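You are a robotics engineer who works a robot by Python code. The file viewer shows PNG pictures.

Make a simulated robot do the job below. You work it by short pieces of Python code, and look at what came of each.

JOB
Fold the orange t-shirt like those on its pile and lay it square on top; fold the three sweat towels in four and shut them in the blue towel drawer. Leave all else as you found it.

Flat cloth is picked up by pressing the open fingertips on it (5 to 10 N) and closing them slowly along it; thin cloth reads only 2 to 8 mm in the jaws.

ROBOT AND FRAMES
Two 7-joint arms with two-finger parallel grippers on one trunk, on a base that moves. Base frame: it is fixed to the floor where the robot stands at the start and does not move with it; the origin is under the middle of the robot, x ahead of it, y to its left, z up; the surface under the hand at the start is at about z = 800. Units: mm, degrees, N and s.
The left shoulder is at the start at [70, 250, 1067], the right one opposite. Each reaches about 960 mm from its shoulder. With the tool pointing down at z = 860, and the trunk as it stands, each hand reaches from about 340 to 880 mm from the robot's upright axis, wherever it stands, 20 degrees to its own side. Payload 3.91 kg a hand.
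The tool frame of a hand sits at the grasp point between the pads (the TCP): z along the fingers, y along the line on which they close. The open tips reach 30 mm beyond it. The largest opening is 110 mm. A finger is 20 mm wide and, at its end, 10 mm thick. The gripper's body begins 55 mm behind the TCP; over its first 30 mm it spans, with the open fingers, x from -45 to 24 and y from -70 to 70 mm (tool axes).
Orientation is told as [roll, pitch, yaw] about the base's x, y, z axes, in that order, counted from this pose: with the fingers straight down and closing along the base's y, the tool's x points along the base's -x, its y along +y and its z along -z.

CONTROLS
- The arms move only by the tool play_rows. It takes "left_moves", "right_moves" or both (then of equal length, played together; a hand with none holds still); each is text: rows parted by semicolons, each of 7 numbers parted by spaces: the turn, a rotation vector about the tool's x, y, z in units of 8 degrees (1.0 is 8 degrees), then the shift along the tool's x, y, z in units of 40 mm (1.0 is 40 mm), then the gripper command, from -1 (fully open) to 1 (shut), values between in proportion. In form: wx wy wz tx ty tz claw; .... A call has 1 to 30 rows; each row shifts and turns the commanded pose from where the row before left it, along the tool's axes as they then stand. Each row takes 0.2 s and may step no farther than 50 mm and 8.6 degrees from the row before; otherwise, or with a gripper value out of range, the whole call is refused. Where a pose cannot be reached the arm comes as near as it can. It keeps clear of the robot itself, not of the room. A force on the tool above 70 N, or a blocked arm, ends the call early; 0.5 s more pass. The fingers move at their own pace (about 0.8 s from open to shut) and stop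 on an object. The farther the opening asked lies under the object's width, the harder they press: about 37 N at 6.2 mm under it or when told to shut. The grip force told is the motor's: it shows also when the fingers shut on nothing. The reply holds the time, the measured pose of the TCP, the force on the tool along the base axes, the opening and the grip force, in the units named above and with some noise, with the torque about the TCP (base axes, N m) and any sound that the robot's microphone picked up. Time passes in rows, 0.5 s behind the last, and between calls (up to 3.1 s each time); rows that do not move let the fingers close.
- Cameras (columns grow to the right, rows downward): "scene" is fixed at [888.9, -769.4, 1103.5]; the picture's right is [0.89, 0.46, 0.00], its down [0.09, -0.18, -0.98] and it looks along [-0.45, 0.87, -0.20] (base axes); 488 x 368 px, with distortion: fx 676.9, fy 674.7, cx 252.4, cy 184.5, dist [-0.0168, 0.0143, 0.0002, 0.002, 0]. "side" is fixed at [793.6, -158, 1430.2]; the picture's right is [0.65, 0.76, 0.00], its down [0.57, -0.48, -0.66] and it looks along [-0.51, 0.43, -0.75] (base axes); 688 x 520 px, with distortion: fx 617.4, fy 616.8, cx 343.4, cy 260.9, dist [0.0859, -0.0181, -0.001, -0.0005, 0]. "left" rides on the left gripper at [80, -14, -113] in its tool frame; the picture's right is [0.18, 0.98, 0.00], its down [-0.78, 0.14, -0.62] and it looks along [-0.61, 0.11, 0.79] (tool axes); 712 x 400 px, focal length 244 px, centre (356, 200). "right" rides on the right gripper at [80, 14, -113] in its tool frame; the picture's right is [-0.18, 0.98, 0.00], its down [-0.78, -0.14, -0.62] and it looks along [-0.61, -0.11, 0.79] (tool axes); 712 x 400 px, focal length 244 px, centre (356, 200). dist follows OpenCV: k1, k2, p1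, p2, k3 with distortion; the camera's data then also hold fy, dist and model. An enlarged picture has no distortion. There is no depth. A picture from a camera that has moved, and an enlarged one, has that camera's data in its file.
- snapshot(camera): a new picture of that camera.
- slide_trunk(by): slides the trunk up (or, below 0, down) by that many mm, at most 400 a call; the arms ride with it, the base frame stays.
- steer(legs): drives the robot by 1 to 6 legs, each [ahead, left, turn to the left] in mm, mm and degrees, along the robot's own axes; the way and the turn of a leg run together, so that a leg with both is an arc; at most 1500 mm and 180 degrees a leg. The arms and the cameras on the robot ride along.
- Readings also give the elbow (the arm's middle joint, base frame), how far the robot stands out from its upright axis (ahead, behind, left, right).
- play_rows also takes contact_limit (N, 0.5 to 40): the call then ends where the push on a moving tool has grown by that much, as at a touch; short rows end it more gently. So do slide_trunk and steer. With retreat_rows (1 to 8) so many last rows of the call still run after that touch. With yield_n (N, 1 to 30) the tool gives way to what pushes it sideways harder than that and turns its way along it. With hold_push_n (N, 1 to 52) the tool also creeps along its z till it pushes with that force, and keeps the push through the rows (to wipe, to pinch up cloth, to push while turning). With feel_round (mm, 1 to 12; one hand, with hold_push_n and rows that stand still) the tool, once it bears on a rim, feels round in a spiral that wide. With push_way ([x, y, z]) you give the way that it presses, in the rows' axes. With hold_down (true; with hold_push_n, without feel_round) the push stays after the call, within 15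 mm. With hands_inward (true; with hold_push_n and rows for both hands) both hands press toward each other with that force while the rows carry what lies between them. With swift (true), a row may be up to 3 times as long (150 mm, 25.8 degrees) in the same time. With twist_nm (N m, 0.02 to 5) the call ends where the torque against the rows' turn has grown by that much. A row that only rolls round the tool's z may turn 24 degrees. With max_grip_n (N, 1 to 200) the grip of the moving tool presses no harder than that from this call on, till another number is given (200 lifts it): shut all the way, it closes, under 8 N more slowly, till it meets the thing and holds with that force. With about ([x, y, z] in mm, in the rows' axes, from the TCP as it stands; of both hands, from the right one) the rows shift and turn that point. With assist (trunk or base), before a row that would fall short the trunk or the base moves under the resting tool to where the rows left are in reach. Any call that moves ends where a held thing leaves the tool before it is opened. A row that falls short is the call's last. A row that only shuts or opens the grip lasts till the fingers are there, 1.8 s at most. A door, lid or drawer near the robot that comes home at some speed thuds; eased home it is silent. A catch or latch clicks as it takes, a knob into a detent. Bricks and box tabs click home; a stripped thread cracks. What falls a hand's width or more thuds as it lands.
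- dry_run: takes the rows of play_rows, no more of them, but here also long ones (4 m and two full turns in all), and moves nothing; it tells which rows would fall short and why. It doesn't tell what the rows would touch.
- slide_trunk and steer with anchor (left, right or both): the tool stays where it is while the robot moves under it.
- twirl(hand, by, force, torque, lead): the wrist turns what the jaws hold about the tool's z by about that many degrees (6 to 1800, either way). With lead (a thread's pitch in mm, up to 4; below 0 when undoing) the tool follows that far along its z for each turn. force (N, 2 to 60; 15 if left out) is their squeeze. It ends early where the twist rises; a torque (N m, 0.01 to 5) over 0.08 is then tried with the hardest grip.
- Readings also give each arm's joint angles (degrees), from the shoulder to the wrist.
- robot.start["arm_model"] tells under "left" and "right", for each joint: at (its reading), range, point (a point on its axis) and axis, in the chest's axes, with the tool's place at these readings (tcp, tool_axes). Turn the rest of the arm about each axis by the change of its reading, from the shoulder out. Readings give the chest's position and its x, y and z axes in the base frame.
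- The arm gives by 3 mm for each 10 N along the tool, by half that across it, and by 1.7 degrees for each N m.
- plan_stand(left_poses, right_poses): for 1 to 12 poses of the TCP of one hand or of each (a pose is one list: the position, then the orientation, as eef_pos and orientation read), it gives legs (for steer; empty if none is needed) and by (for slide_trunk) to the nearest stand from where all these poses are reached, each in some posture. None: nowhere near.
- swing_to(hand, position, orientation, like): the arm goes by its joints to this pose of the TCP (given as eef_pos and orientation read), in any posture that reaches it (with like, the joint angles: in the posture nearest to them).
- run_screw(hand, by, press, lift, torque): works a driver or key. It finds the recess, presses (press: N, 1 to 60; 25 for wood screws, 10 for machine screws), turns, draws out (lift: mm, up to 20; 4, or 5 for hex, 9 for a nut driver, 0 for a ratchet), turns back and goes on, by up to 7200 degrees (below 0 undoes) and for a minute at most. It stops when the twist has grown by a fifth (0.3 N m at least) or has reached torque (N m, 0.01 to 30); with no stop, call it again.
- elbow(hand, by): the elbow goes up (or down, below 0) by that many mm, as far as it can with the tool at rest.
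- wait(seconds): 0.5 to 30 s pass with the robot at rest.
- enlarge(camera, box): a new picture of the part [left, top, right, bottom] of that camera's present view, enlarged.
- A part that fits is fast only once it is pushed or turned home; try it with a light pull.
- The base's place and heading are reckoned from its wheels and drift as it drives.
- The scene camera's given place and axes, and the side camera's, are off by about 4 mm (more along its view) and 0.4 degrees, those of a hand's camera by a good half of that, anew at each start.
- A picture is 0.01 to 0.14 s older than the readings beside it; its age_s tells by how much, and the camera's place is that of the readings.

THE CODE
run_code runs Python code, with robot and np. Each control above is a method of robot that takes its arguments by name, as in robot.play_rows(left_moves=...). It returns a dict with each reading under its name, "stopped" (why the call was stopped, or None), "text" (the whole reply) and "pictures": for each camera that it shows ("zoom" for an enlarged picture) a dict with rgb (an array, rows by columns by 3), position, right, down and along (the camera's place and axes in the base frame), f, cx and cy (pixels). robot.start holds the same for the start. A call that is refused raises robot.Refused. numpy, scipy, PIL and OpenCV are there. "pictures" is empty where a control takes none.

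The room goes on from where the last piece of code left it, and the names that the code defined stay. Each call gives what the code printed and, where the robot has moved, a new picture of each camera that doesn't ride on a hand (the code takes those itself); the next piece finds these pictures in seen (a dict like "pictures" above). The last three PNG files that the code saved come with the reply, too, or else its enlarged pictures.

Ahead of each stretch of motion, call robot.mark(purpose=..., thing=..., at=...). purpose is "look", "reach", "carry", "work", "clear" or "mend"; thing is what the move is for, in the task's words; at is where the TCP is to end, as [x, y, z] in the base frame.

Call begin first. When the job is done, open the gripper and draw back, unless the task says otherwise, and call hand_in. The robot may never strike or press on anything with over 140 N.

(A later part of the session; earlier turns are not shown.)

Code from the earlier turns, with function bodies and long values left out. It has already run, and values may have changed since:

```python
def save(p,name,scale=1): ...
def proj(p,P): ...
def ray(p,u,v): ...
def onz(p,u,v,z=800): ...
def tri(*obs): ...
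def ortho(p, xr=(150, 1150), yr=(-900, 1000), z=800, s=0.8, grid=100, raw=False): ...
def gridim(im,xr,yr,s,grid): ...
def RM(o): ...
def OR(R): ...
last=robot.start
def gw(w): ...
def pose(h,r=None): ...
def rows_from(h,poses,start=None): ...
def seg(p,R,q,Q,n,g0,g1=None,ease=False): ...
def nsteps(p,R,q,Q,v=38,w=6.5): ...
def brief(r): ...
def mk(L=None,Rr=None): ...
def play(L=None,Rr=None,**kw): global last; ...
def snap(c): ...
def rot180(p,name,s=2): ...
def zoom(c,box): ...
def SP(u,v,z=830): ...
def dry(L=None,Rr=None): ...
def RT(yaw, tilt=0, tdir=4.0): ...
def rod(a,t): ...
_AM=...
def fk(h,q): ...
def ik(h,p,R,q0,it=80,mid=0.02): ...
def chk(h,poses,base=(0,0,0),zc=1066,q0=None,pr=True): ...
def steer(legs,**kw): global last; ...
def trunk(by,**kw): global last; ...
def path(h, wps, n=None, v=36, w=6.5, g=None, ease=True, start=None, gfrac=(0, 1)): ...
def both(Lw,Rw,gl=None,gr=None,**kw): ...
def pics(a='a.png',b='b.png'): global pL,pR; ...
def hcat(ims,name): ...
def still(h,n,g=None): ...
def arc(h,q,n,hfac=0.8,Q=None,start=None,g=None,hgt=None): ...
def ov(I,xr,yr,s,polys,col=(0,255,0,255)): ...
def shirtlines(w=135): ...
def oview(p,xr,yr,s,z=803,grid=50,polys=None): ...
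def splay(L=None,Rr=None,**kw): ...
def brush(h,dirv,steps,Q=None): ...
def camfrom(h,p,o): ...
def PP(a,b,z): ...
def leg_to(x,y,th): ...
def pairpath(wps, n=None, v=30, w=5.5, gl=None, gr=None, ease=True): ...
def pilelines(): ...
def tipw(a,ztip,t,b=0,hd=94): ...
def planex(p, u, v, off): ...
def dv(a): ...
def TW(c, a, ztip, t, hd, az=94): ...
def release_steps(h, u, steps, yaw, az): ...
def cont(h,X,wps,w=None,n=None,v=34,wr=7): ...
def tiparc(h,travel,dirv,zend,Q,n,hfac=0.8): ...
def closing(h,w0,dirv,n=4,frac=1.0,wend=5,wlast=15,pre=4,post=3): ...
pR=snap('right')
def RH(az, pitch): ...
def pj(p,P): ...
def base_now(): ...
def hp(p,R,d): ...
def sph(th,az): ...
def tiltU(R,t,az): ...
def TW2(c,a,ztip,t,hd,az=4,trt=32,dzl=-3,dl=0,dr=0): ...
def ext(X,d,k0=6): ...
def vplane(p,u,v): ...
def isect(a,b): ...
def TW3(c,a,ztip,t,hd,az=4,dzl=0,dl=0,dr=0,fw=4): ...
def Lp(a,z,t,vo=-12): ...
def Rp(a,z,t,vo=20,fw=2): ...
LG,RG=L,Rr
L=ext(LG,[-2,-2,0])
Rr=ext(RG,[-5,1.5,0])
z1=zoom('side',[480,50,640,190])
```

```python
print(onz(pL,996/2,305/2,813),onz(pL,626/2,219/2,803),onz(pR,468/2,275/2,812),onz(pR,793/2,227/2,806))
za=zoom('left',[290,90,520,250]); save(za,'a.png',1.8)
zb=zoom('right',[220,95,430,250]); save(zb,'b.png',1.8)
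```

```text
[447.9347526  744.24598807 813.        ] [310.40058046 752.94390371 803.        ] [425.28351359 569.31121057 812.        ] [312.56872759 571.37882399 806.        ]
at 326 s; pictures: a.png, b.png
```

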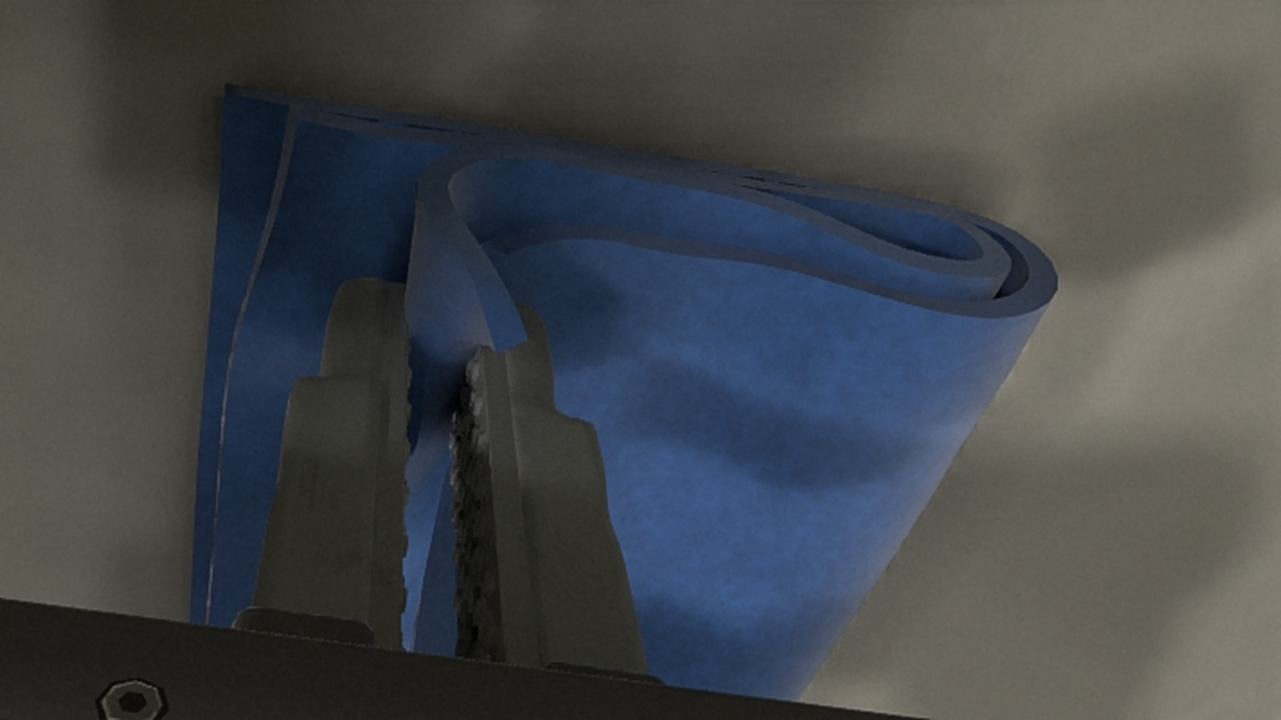

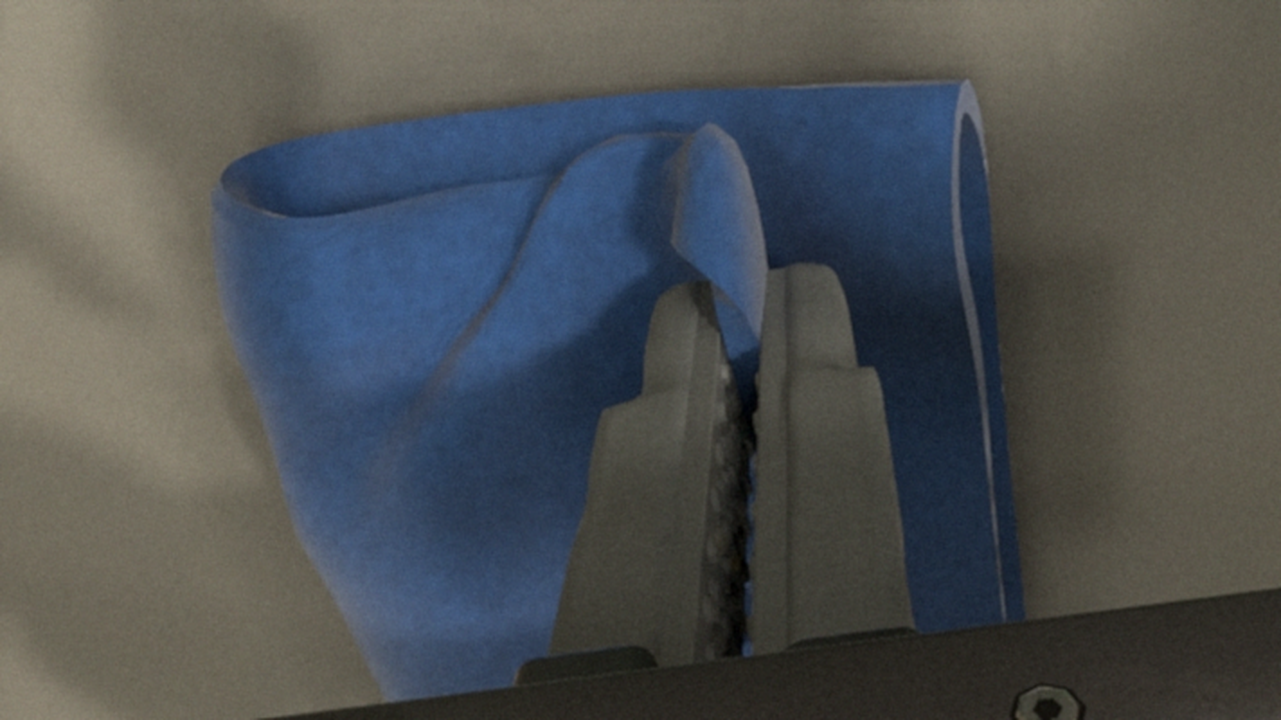

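```python
stL=[(2,5,None,-6),(4,5,None,-6),(6,1,None,-6),(6,1,20,-4),(10,2,30,0),(21,2,30,3),(34,1,30,6),(45,3,30,9),(50,20,34,10),(42,55,40,8),(15,95,40,3)]
stR=[(-6,10,None,-6),(-13,10,None,-6),(-11,2,None,-6),(-11,3,18,-4),(-6,5,28,0),(6,5,30,3),(22,5,30,6),(38,7,30,9),(46,22,34,10),(40,55,40,8),(15,95,40,3)]
L=release_steps('left',dv(180),stL,-90,180); Rr=release_steps('right',dv(180),stR,90,180)
robot.mark(purpose='work',thing='blue sweat towel',at=[float(x) for x in L[2][0]])
r=splay(L,Rr)
pics('a.png','b.png')
z1=zoom('side',[480,50,640,190]); save(z1,'c.png',1.6)
```

```text
t=329.4 stop=None
 l p=[327.7 728.8 948.7] o=[ -3.    0.  -90.1] F=[-0.1 -0.4  0.1] w=40.3 gf=0.1 q=[ 88  32 -98 119  87 -83  -7]
 r p=[327.  596.9 945.7] o=[ 2.8 -0.1 90.2] F=[ 0.2 -0.1  0.2] w=40.3 gf=0.1 q=[  91   27 -102  118   88  -79    4]
at 329 s; pictures: scene, side, a.png, b.png, c.png
```

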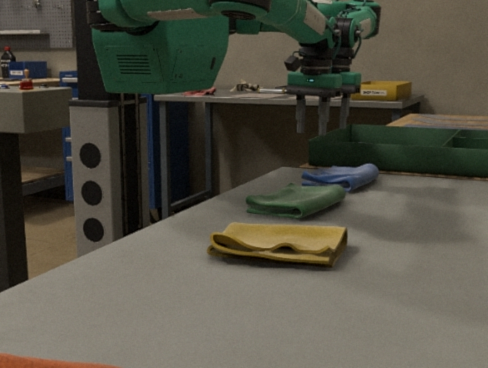

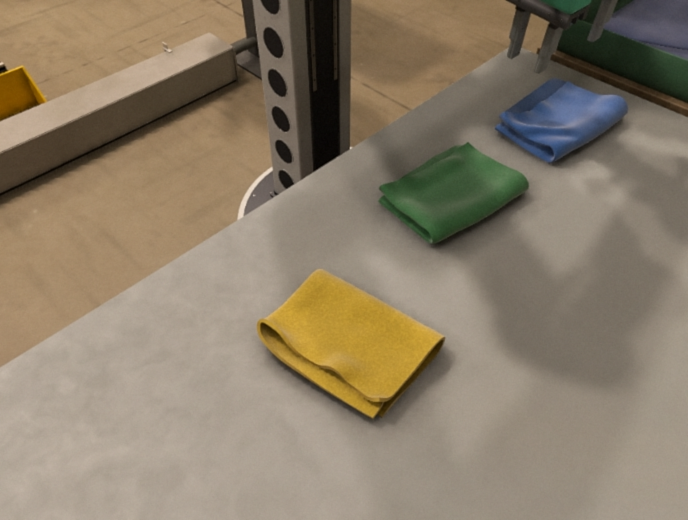

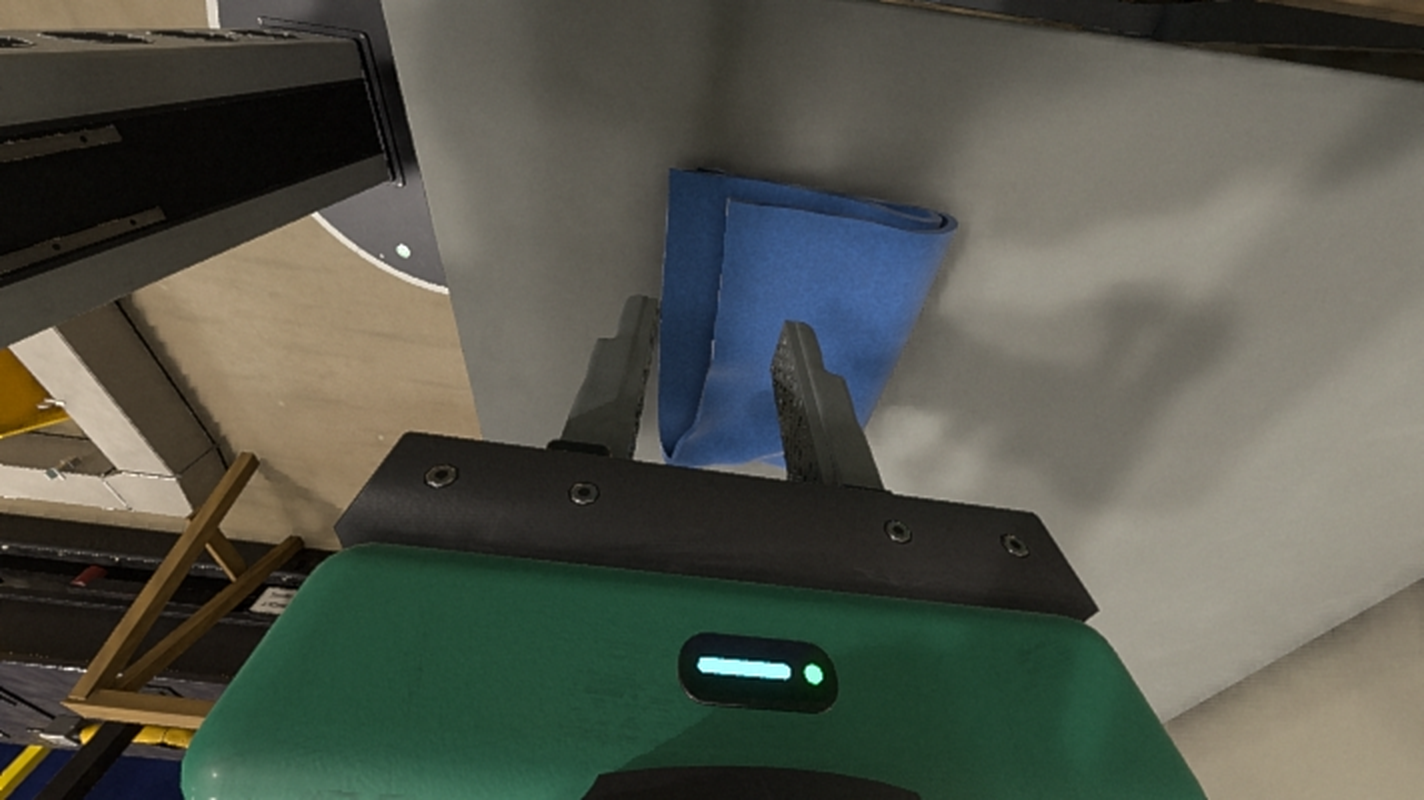

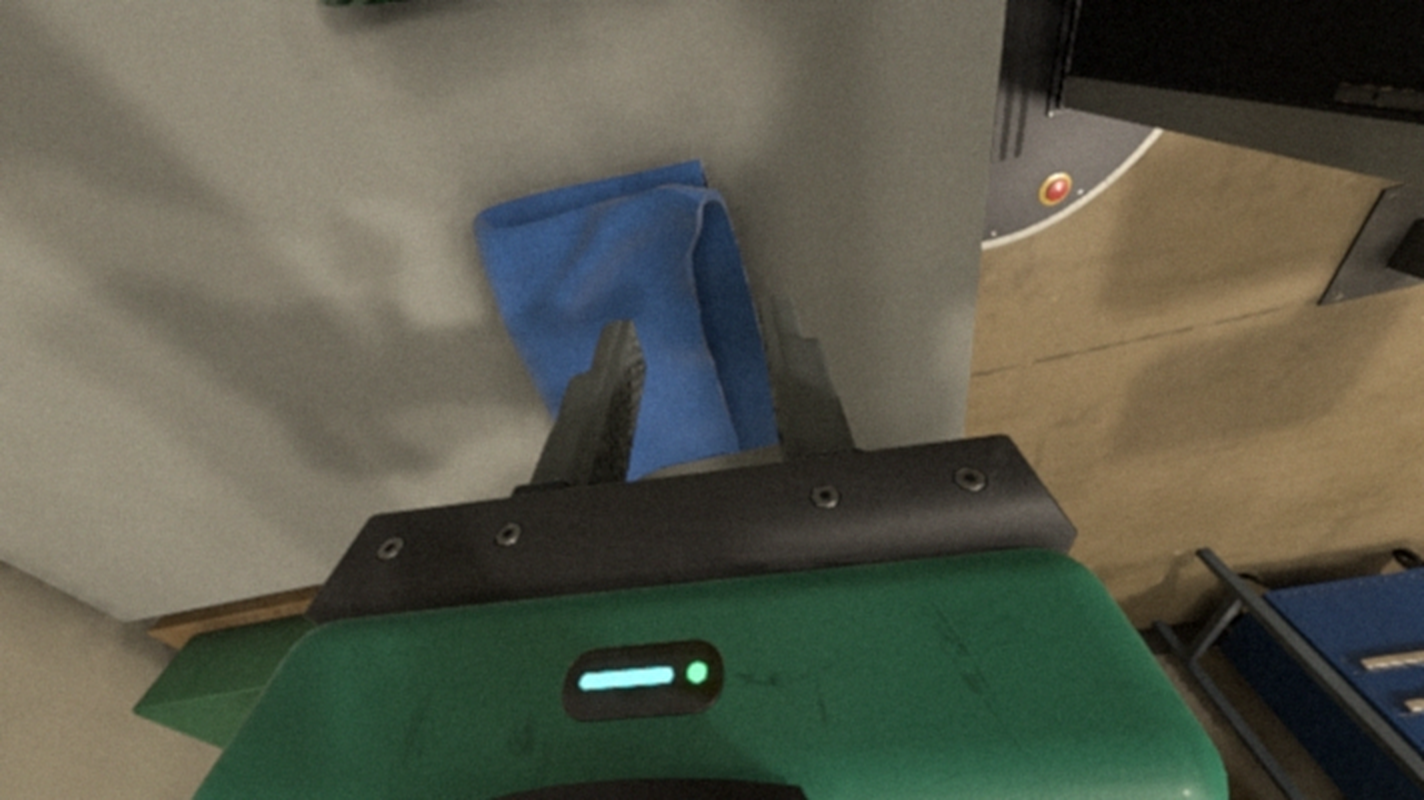

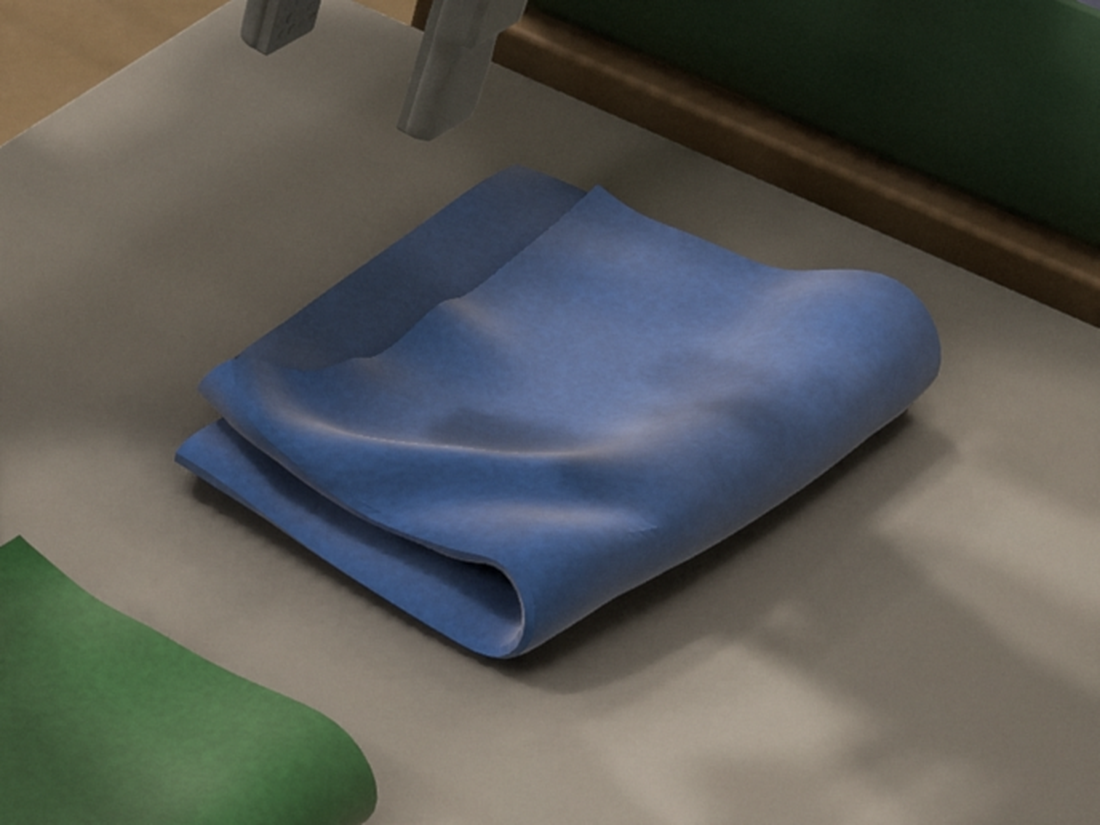

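```python
pB_L,pB_R=pL,pR
A=oview(pL,(270,490),(540,790),2.4,z=815); Bq=oview(pR,(270,490),(540,790),2.4,z=815); hcat([A,Bq],'a.png')
print(tri((pL,726/2,198/2),(pR,738/2,452/2)),tri((pL,670/2,168/2),(pR,779/2,446/2)))
print('table front edge',onz(pL,383/2,0,800),onz(pL,482/2,440/2,800),onz(pR,1004/2,0,800),onz(pR,966/2,438/2,800))
print(last['text'])
```

```text
(array([327.14935679, 744.53663472, 822.86315736]), [2.2589012463917215, 2.258901246391647]) (array([299.05687173, 751.19662573, 816.88706934]), [2.3180372390726838, 2.318037239072816])
table front edge [165.42601098 790.19616848 800.        ] [179.65890225 533.92572458 800.        ] [182.87459536 531.75264221 800.        ] [162.92125212 789.974029   800.        ]
t: 329.4
left_eef_pos: [327.7, 728.8, 948.7]
left_orientation: [-3.0, 0.0, -90.1]
left_contact_force: [-0.1, -0.4, 0.1]
left_moment: [0.07, 0.0, 0.0]
left_gripper_width: 40.3
left_grip_force: 0.1
left_joint angles: [88.1, 32.4, -98.1, 118.8, 87.0, -83.2, -7.4]
left_elbow: [269.0, 1090.0, 1188.9]
right_eef_pos: [327.0, 596.9, 945.7]
right_orientation: [2.8, -0.1, 90.2]
right_contact_force: [0.2, -0.1, 0.2]
right_moment: [0.01, 0.05, 0.0]
right_gripper_width: 40.3
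right_grip_force: 0.1
right_joint angles: [91.3, 26.9, -101.9, 117.8, 88.3, -79.2, 4.3]
right_elbow: [342.9, 232.0, 1207.1]
left joints allow a turn about the tool's z of: [160.0, -150.0]
right joints allow a turn about the tool's z of: [150.0, -170.0]
trunk travel left (down, up): [-638.0, 302.0]
robot x, y, heading: [-116.7, 611.9, 3.7]
stands out: [520.0, 290.0, 520.0, 480.0]
chest position: [-113.9, 616.1, 1202.5]
chest axes: [[0.9978, 0.066, -0.004], [-0.066, 0.9978, -0.0001], [0.004, 0.0003, 1.0]]
at 329 s; pictures: a.png
```

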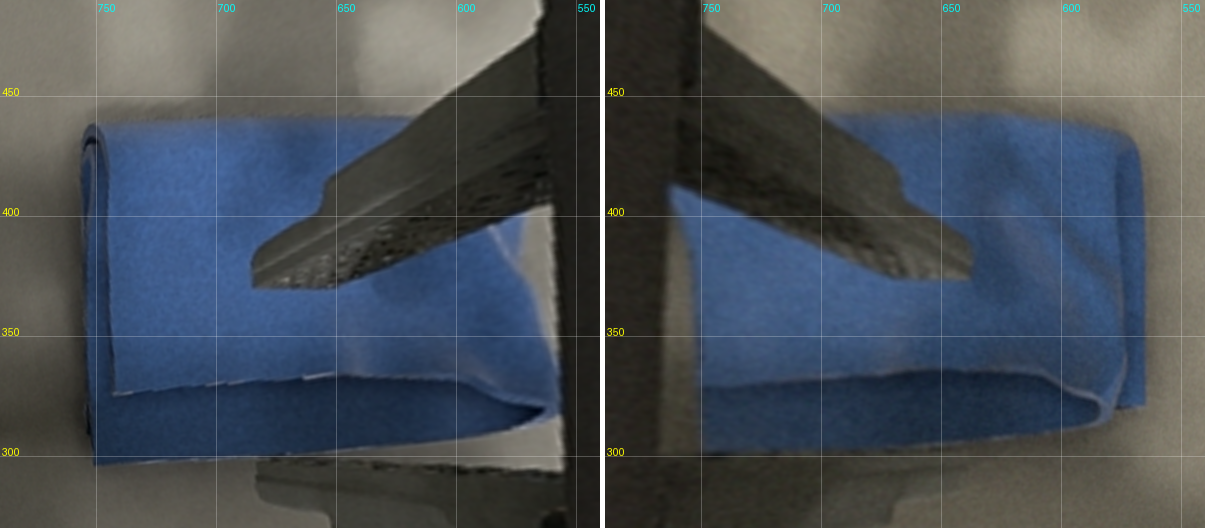

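```python
print(_AM['right'][5])
H=np.array([155,530,705.]); 
def HP(d,pitch=35,back=16): 
    R=RT(94,90-pitch,4); return (H-dv(4)*d-R[:,2]*back,R)
for bb in [(-250,700,3.7),(-300,690,3.7),(-300,620,3.7)]:
  for z_ in [1200]:
    print(bb,z_)
    chk('right',[(np.array([130,620,920.]),RT(94,20,4)),HP(90),HP(0),HP(150),HP(300)],bb,z_)
    chk('right',[(np.array([100,500,900.]),RT(94,0)),(np.array([430,660,835.]),RT(90,8,180)),(np.array([437,400,835.]),RT(90,8,180)),(np.array([462,165,835.]),RT(12,8,282)),
       (np.array([50,450,900.]),RT(4,0)),(np.array([50,450,690.]),RT(4,15,274)),(np.array([50,600,690.]),RT(4,15,274)),(np.array([50,600,690.]),RT(4,15,94))],bb,z_)
```

```text
[[ -66.  170.]
 [ -23.  147.]
 [-147.  147.]
 [   2.  144.]
 [-164.  164.]
 [-115.  115.]
 [-172.  172.]]
(-250, 700, 3.7) 1200
   r [130. 620. 920.] q [  91   31 -114  140   54  -83   25] err 0 0 margin 4 j4 elbow [ 198.  285. 1202.]
   r [ 52. 523. 714.] q [  37   46 -122  126  -39  -93   25] err 0 0 margin 18 j4 elbow [ 18. 190. 961.]
   r [142. 529. 714.] q [  45   46 -117  122  -29  -83   24] err 0 0 margin 22 j4 elbow [ 50. 192. 987.]
   r [ -8. 519. 714.] q [  22   48 -114  127  -49  -93   21] err 0 0 margin 17 j4 elbow [-51. 174. 937.]
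   r [-157.  508.  714.] q [  -9   49 -104  122  -73  -94   19] err 0 0 margin 21 j6 elbow [-195.  162.  927.]
   r [100. 500. 900.] q [  89   57 -114  142   70  -76   -3] err 0 0 margin 2 j4 elbow [  88.  143. 1189.]
   r [430. 660. 835.] q [  82   15 -105   63   97  -77  -39] err 0 0 margin 38 j2 elbow [ 226.  395. 1140.]
   r [437. 400. 835.] q [  83   41 -106   70   97  -76  -58] err 0 0 margin 39 j6 elbow [ 163.  229. 1156.]
   r [462. 165. 835.] q [  83   52 -109   56   92  -67   -2] err 0 0 margin 38 j3 elbow [ 114.  169. 1162.]
   r [ 50. 450. 900.] q [  87   71 -116  144   64  -77   82] err 43 6 margin 0 j4 elbow [   6.   92. 1183.]
   r [ 50. 450. 690.] q [  60   49 -122  125   38  -78   95] err 0 0 margin 19 j4 elbow [  87.  178. 1055.]
   r [ 50. 600. 690.] q [  56   26 -115  117   47  -88  104] err 0 0 margin 27 j6 elbow [146. 312. 991.]
   r [ 50. 600. 690.] q [  54   43 -113  123   38  -55   95] err 0 0 margin 21 j4 elbow [  93.  210. 1014.]
(-300, 690, 3.7) 1200
   r [130. 620. 920.] q [  92   32 -112  133   57  -79   17] err 0 0 margin 11 j4 elbow [ 146.  270. 1206.]
   r [ 52. 523. 714.] q [  45   44 -123  124  -31  -90   27] err 0 0 margin 20 j4 elbow [  6. 194. 978.]
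   r [142. 529. 714.] q [  52   43 -118  117  -22  -80   26] err 0 0 margin 27 j4 elbow [  34.  199. 1005.]
   r [ -8. 519. 714.] q [  32   46 -118  126  -41  -93   23] err 0 0 margin 18 j4 elbow [-49. 179. 950.]
   r [-157.  508.  714.] q [   0   48 -107  125  -65  -94   18] err 0 0 margin 19 j4 elbow [-200.  158.  920.]
   r [100. 500. 900.] q [  90   54 -111  134   75  -75   -8] err 0 0 margin 10 j4 elbow [  54.  147. 1192.]
   r [430. 660. 835.] q [  80    7 -103   44   99  -79  -50] err 0 0 margin 30 j2 elbow [ 178.  439. 1128.]
   r [437. 400. 835.] q [  81   33 -104   54   98  -78  -65] err 0 0 margin 37 j6 elbow [ 139.  267. 1143.]
   r [462. 165. 835.] q [  80   42 -106   39   95  -69   -9] err 0 0 margin 37 j4 elbow [ 107.  212. 1143.]
   r [ 50. 450. 900.] q [  89   66 -114  142   70  -76   79] err 0 0 margin 2 j4 elbow [ -13.   98. 1188.]
   r [ 50. 450. 690.] q [  65   46 -122  120   45  -75   91] err 0 0 margin 24 j4 elbow [  61.  185. 1069.]
   r [ 50. 600. 690.] q [  62   25 -115  112   53  -84  100] err 0 0 margin 31 j6 elbow [ 117.  315. 1017.]
   r [ 50. 600. 690.] q [  58   41 -112  117   46  -52   90] err 0 0 margin 27 j4 elbow [  65.  215. 1028.]
(-300, 620, 3.7) 1200
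   r [130. 620. 920.] q [  92   20 -110  126   61  -80   21] err 0 0 margin 18 j4 elbow [ 173.  278. 1207.]
   r [ 52. 523. 714.] q [  45   32 -122  121  -25  -97   26] err 0 0 margin 18 j6 elbow [ 37. 192. 947.]
   r [142. 529. 714.] q [  52   33 -117  114  -17  -86   24] err 0 0 margin 29 j6 elbow [ 63. 191. 978.]
   r [ -8. 519. 714.] q [  27   36 -111  123  -38  -96   16] err 0 0 margin 19 j6 elbow [-54. 162. 901.]
   r [-157.  508.  714.] q [ -5  38 -99 122 -65 -94   9] err 0 0 margin 21 j6 elbow [-232.  139.  875.]
   r [100. 500. 900.] q [  89   42 -109  131   76  -76    1] err 0 0 margin 13 j4 elbow [ 112.  143. 1187.]
   r [430. 660. 835.] q [  78   -4 -100   32   97  -81  -51] err 0 0 margin 19 j2 elbow [ 170.  445. 1117.]
   r [437. 400. 835.] q [  80   27 -101   55   96  -79  -59] err 0 0 margin 36 j6 elbow [ 153.  231. 1136.]
   r [462. 165. 835.] q [  81   41 -105   48   90  -70    1] err 0 0 margin 42 j3 elbow [ 110.  146. 1146.]
   r [ 50. 450. 900.] q [  85   52 -109  141   70  -78   91] err 0 0 margin 3 j4 elbow [  65.   89. 1171.]
   r [ 50. 450. 690.] q [  66   35 -122  117   49  -78   98] err 0 0 margin 25 j3 elbow [ 102.  179. 1052.]
   r [ 50. 600. 690.] q [  62   14 -115  105   57  -85  102] err 0 0 margin 30 j6 elbow [ 133.  316. 1011.]
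   r [ 50. 600. 690.] q [  59   30 -111  113   46  -56   96] err 0 0 margin 31 j4 elbow [  96.  209. 1009.]
at 329 s; pictures: none, as the robot has not moved
```

```python
robot.mark(purpose='reach',thing='blue towel drawer',at=[144.,665.,946.])
r=steer([leg_to(-300,675,3.7)]); print(brief(r)); print(r['robot x, y, heading'],r['stopped'])
B=tuple(last['robot x, y, heading']); zc=last['chest position'][2]
pics('a.png','b.png')
```

```text
t=331.4 stop=None
 l p=[145.3 788.6 948.9] o=[ -2.9   0.  -90.2] F=[-0.2  0.   0.6] w=40.3 gf=0.2 q=[ 88  32 -98 119  87 -83  -7]
 r p=[144.1 657.1 946.4] o=[ 2.6  0.1 90.1] F=[0.1 0.3 0.1] w=40.3 gf=0.1 q=[  91   27 -102  118   88  -79    4]
[-298.3, 676.6, 3.5] None
at 331 s; pictures: scene, side, a.png, b.png
```

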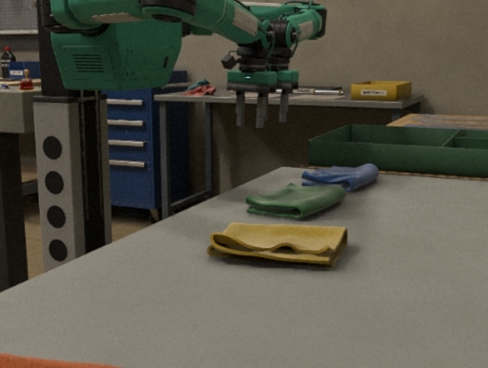

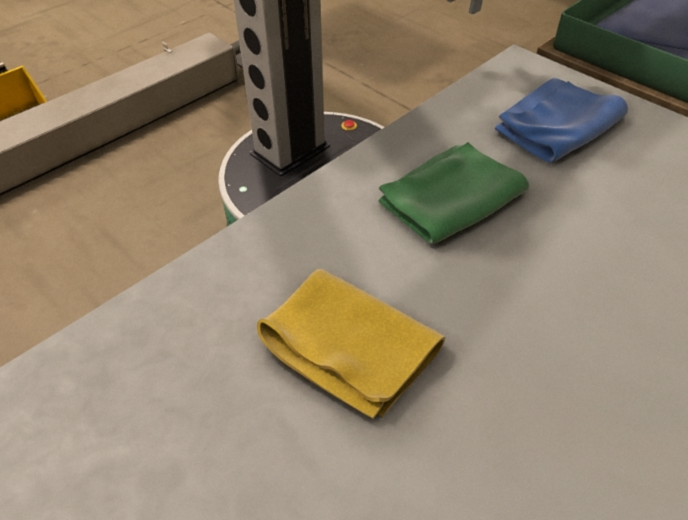

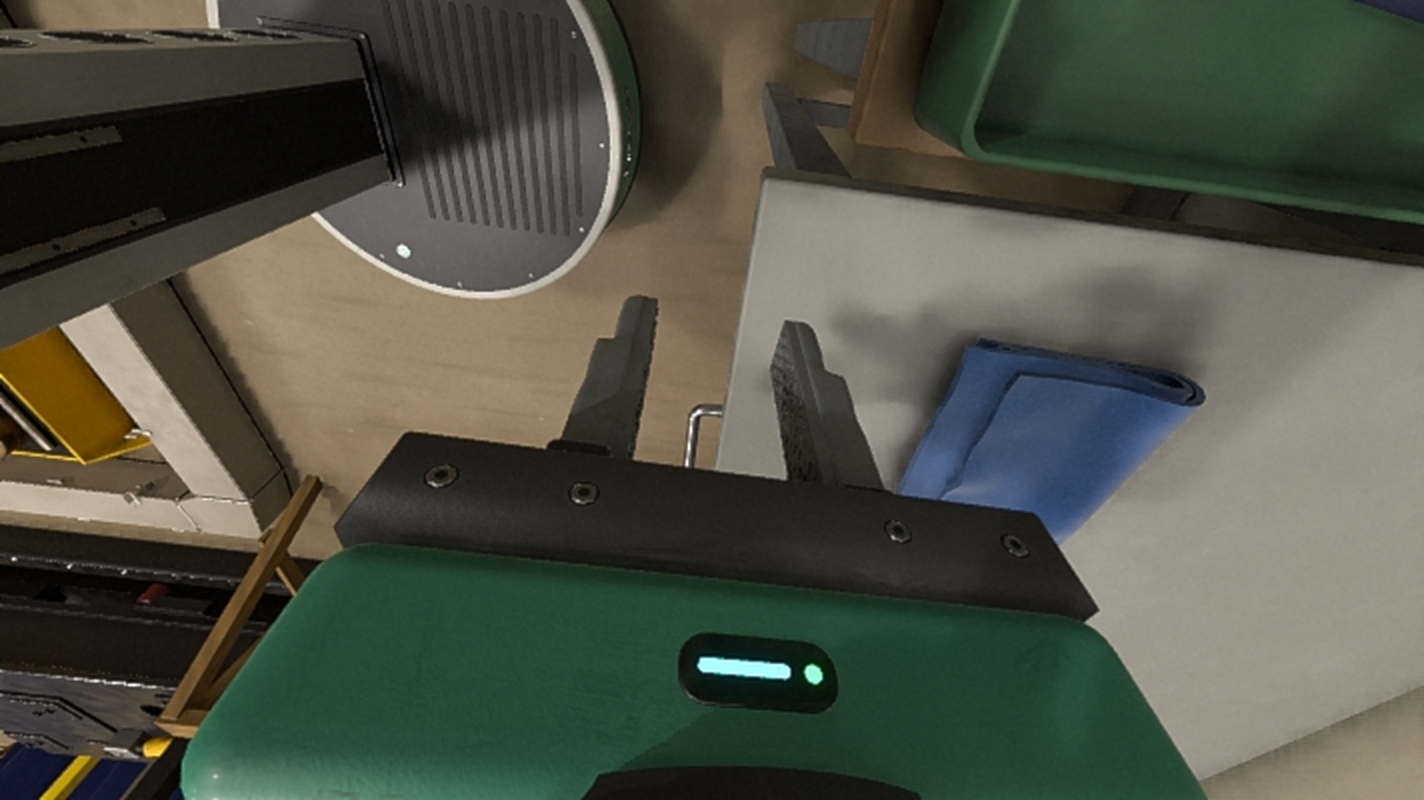

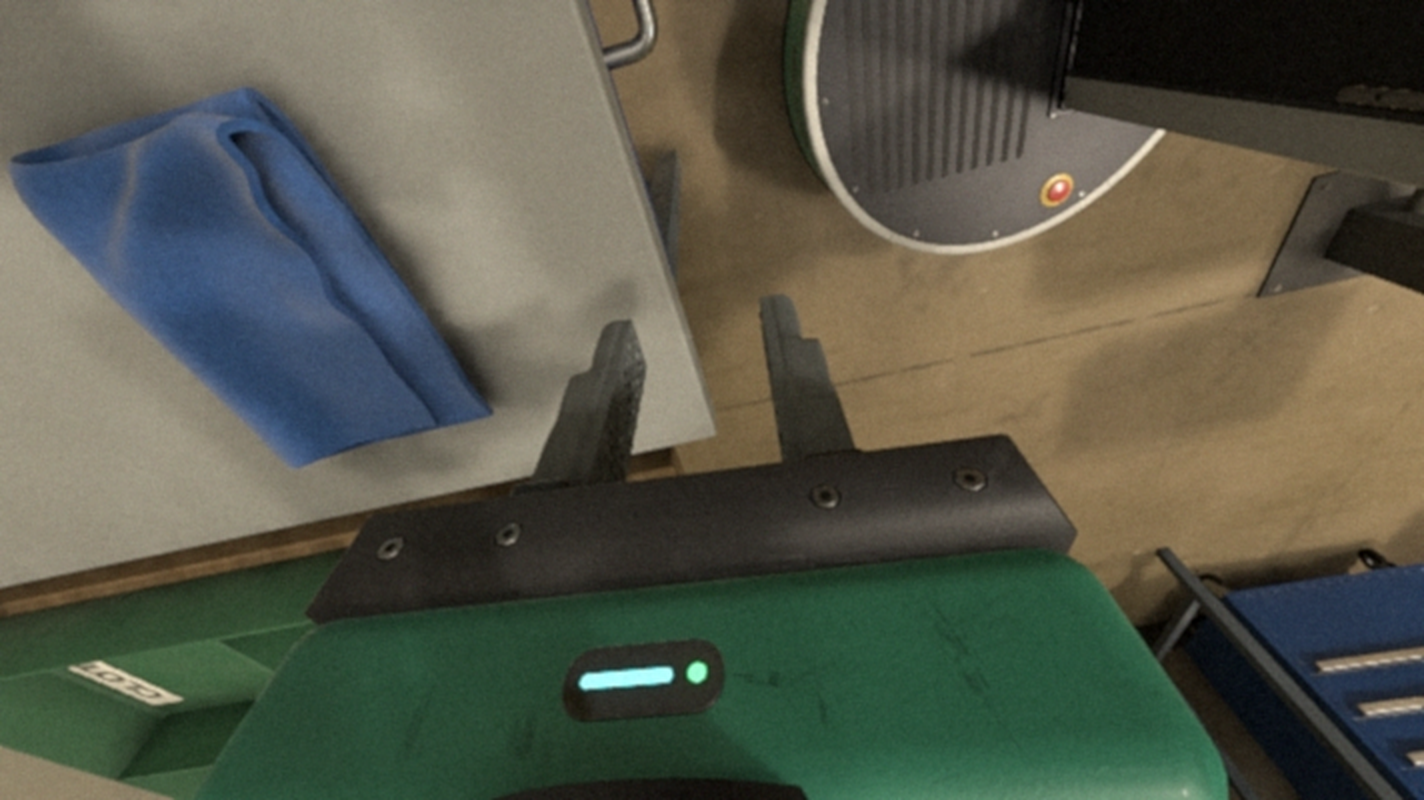

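```python
hL=zoom('left',[320,180,390,240]); hR=zoom('right',[280,0,350,50]); save(hL,'a.png',1.5); save(hR,'b.png',1.5)
print(tri((pL,696/2,412/2),(pR,645/2,44/2)))
```

```text
(array([156.92597492, 580.56893202, 708.87846147]), [2.3441073075616843, 2.344107307561638])
at 331 s; pictures: a.png, b.png
```

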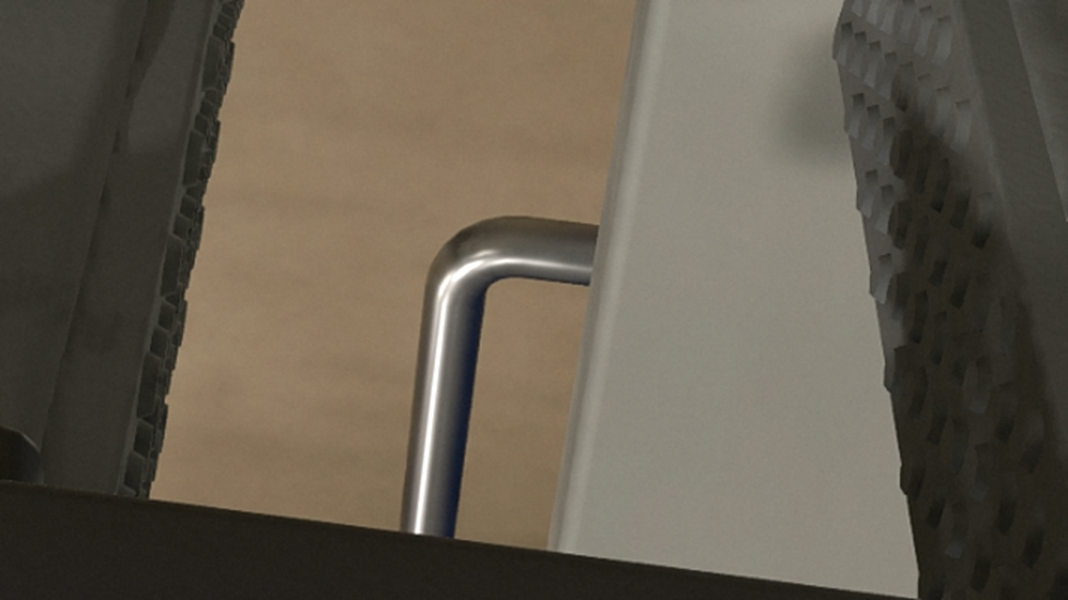

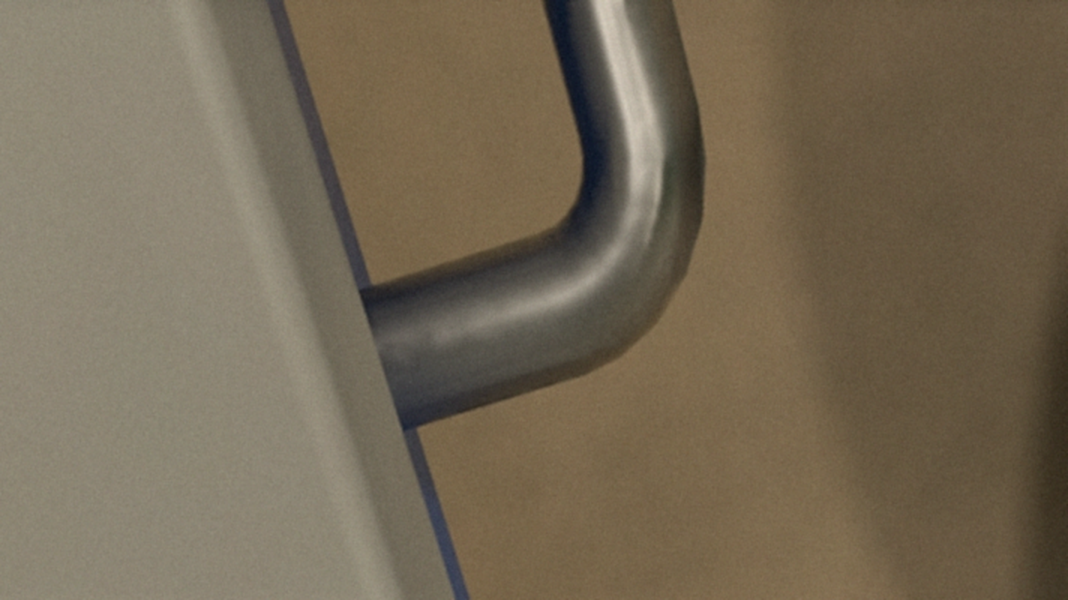

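```python
print(tri((hL,462/1.5,243/1.5),(hR,662/1.5,277/1.5)))
H=np.array([159.,523,709]); RHd=RT(94,52,4)
pre=H-RHd[:,2]*(16+60)
Rw=[(np.array([105,580,880.]),RT(93,25,4)),(H-RHd[:,2]*125+[15,0,5],RT(94,47,4)),(pre,RHd)]
Rr=path('right',Rw,g=gw(36),v=32)
robot.mark(purpose='reach',thing='blue towel drawer',at=[float(x) for x in pre])
r=splay(None,Rr)
pics('a.png','b.png')
```

```text
(array([154.91620785, 582.21113112, 705.89297716]), [1.1945328642875106, 1.194532864287609])
t=334.6 stop=None
 l p=[146.3 787.7 948.3] o=[ -3.    0.  -90.2] F=[ 0.1 -0.5  0.1] w=40.3 gf=0.0 q=[ 88  32 -98 119  87 -83  -8]
 r p=[100.6 518.3 755.3] o=[-51.8  -0.2  94. ] F=[ 0.  -0.2  0.7] w=37.4 gf=0.0 q=[  57   43 -124  128  -19  -88   26]
at 335 s; pictures: scene, side, a.png, b.png
```

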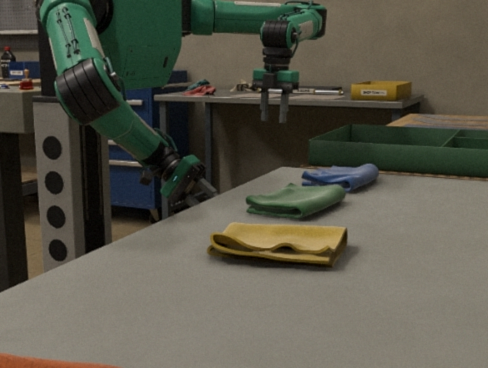

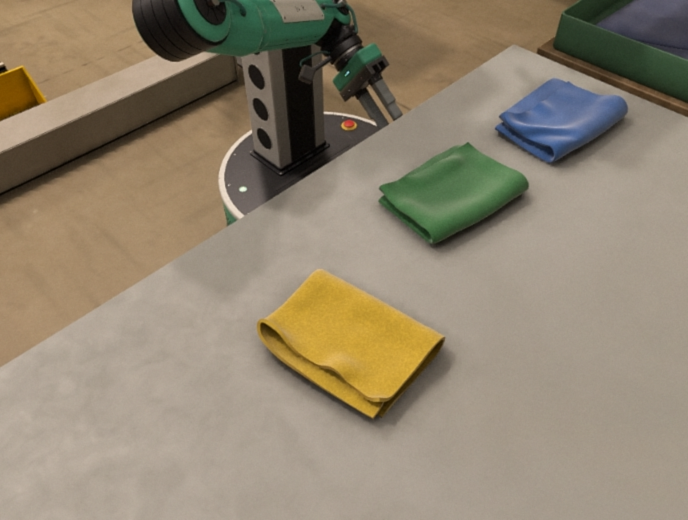

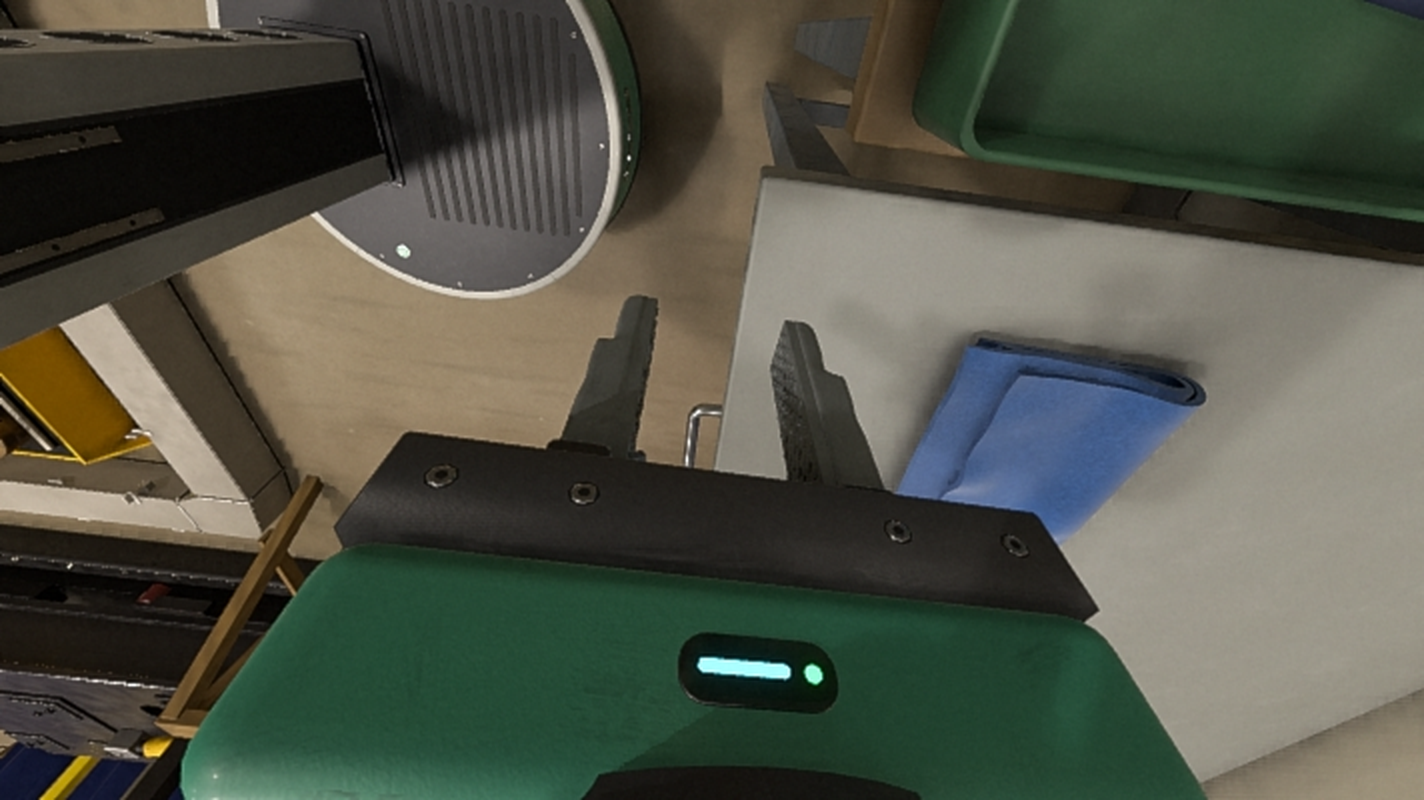

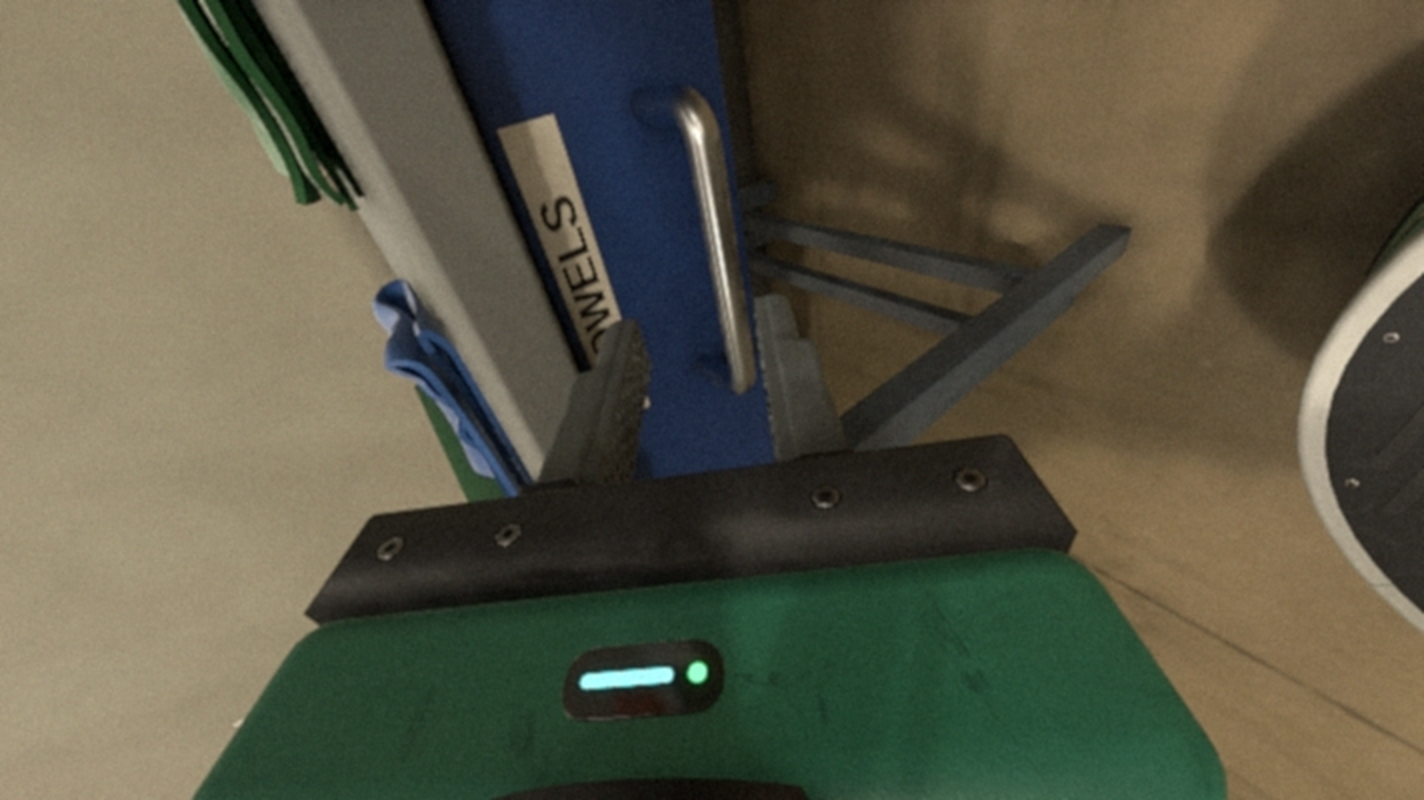

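```python
E1,e=tri((pR,745/2,384/2),(hR,662/1.5,277/1.5)); print(E1,e)
print(tri((pR,745/2,384/2),(hL,462/1.5,243/1.5)))
E2=onz(pR,695/2,108/2,E1[2]); print(E2,np.linalg.norm(E2-E1),np.degrees(np.arctan2(*(E1-E2)[1::-1])))
print('feet',onz(pR,655/2,108/2,E1[2]),onz(pR,710/2,368/2,E1[2]))
p,R=pose('right'); print(R.T@((E1+E2)/2-p))
pH1=pR
```

```text
[155.82503002 582.74031673 702.04176158] [0.7123013331378011, 0.7123013331378881]
(array([153.51171034, 580.88269079, 703.75947523]), [0.3844714771469816, 0.3844714771469779])
[164.26615894 464.80292903 702.04176158] 118.23908015296321 94.0938480334861
feet [190.06847321 466.26121895 702.04176158] [184.23123981 588.24408555 702.04176158]
[-1.1256653  4.9485567 79.8398521]
at 335 s; pictures: none, as the robot has not moved
```

```python
H=(E1+E2)/2; gp=H-RHd[:,2]*17
Rr=path('right',[(gp-RHd[:,2]*25,RHd)],g=gw(29),n=2)
robot.mark(purpose='reach',thing='blue towel drawer',at=[float(x) for x in gp])
Rr=Rr+[(gp-RHd[:,2]*d,RHd,gw(29)) for d in (16,8,3,0)]
r=splay(None,Rr,contact_limit=8)
pics(None,'b.png')
```

```text
t=337.7 stop=None
 l p=[146.  787.9 948.6] o=[ -3.    0.  -90.2] F=[ 0.2 -0.4  0. ] w=40.3 gf=0.0 q=[ 88  32 -98 119  87 -83  -7]
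 r p=[147.2 522.6 712.7] o=[-52.3   0.1  94. ] F=[0.1 0.3 0.9] w=29.4 gf=0.1 q=[  57   40 -123  117  -17  -80   28]
at 338 s; pictures: scene, side, b.png
```

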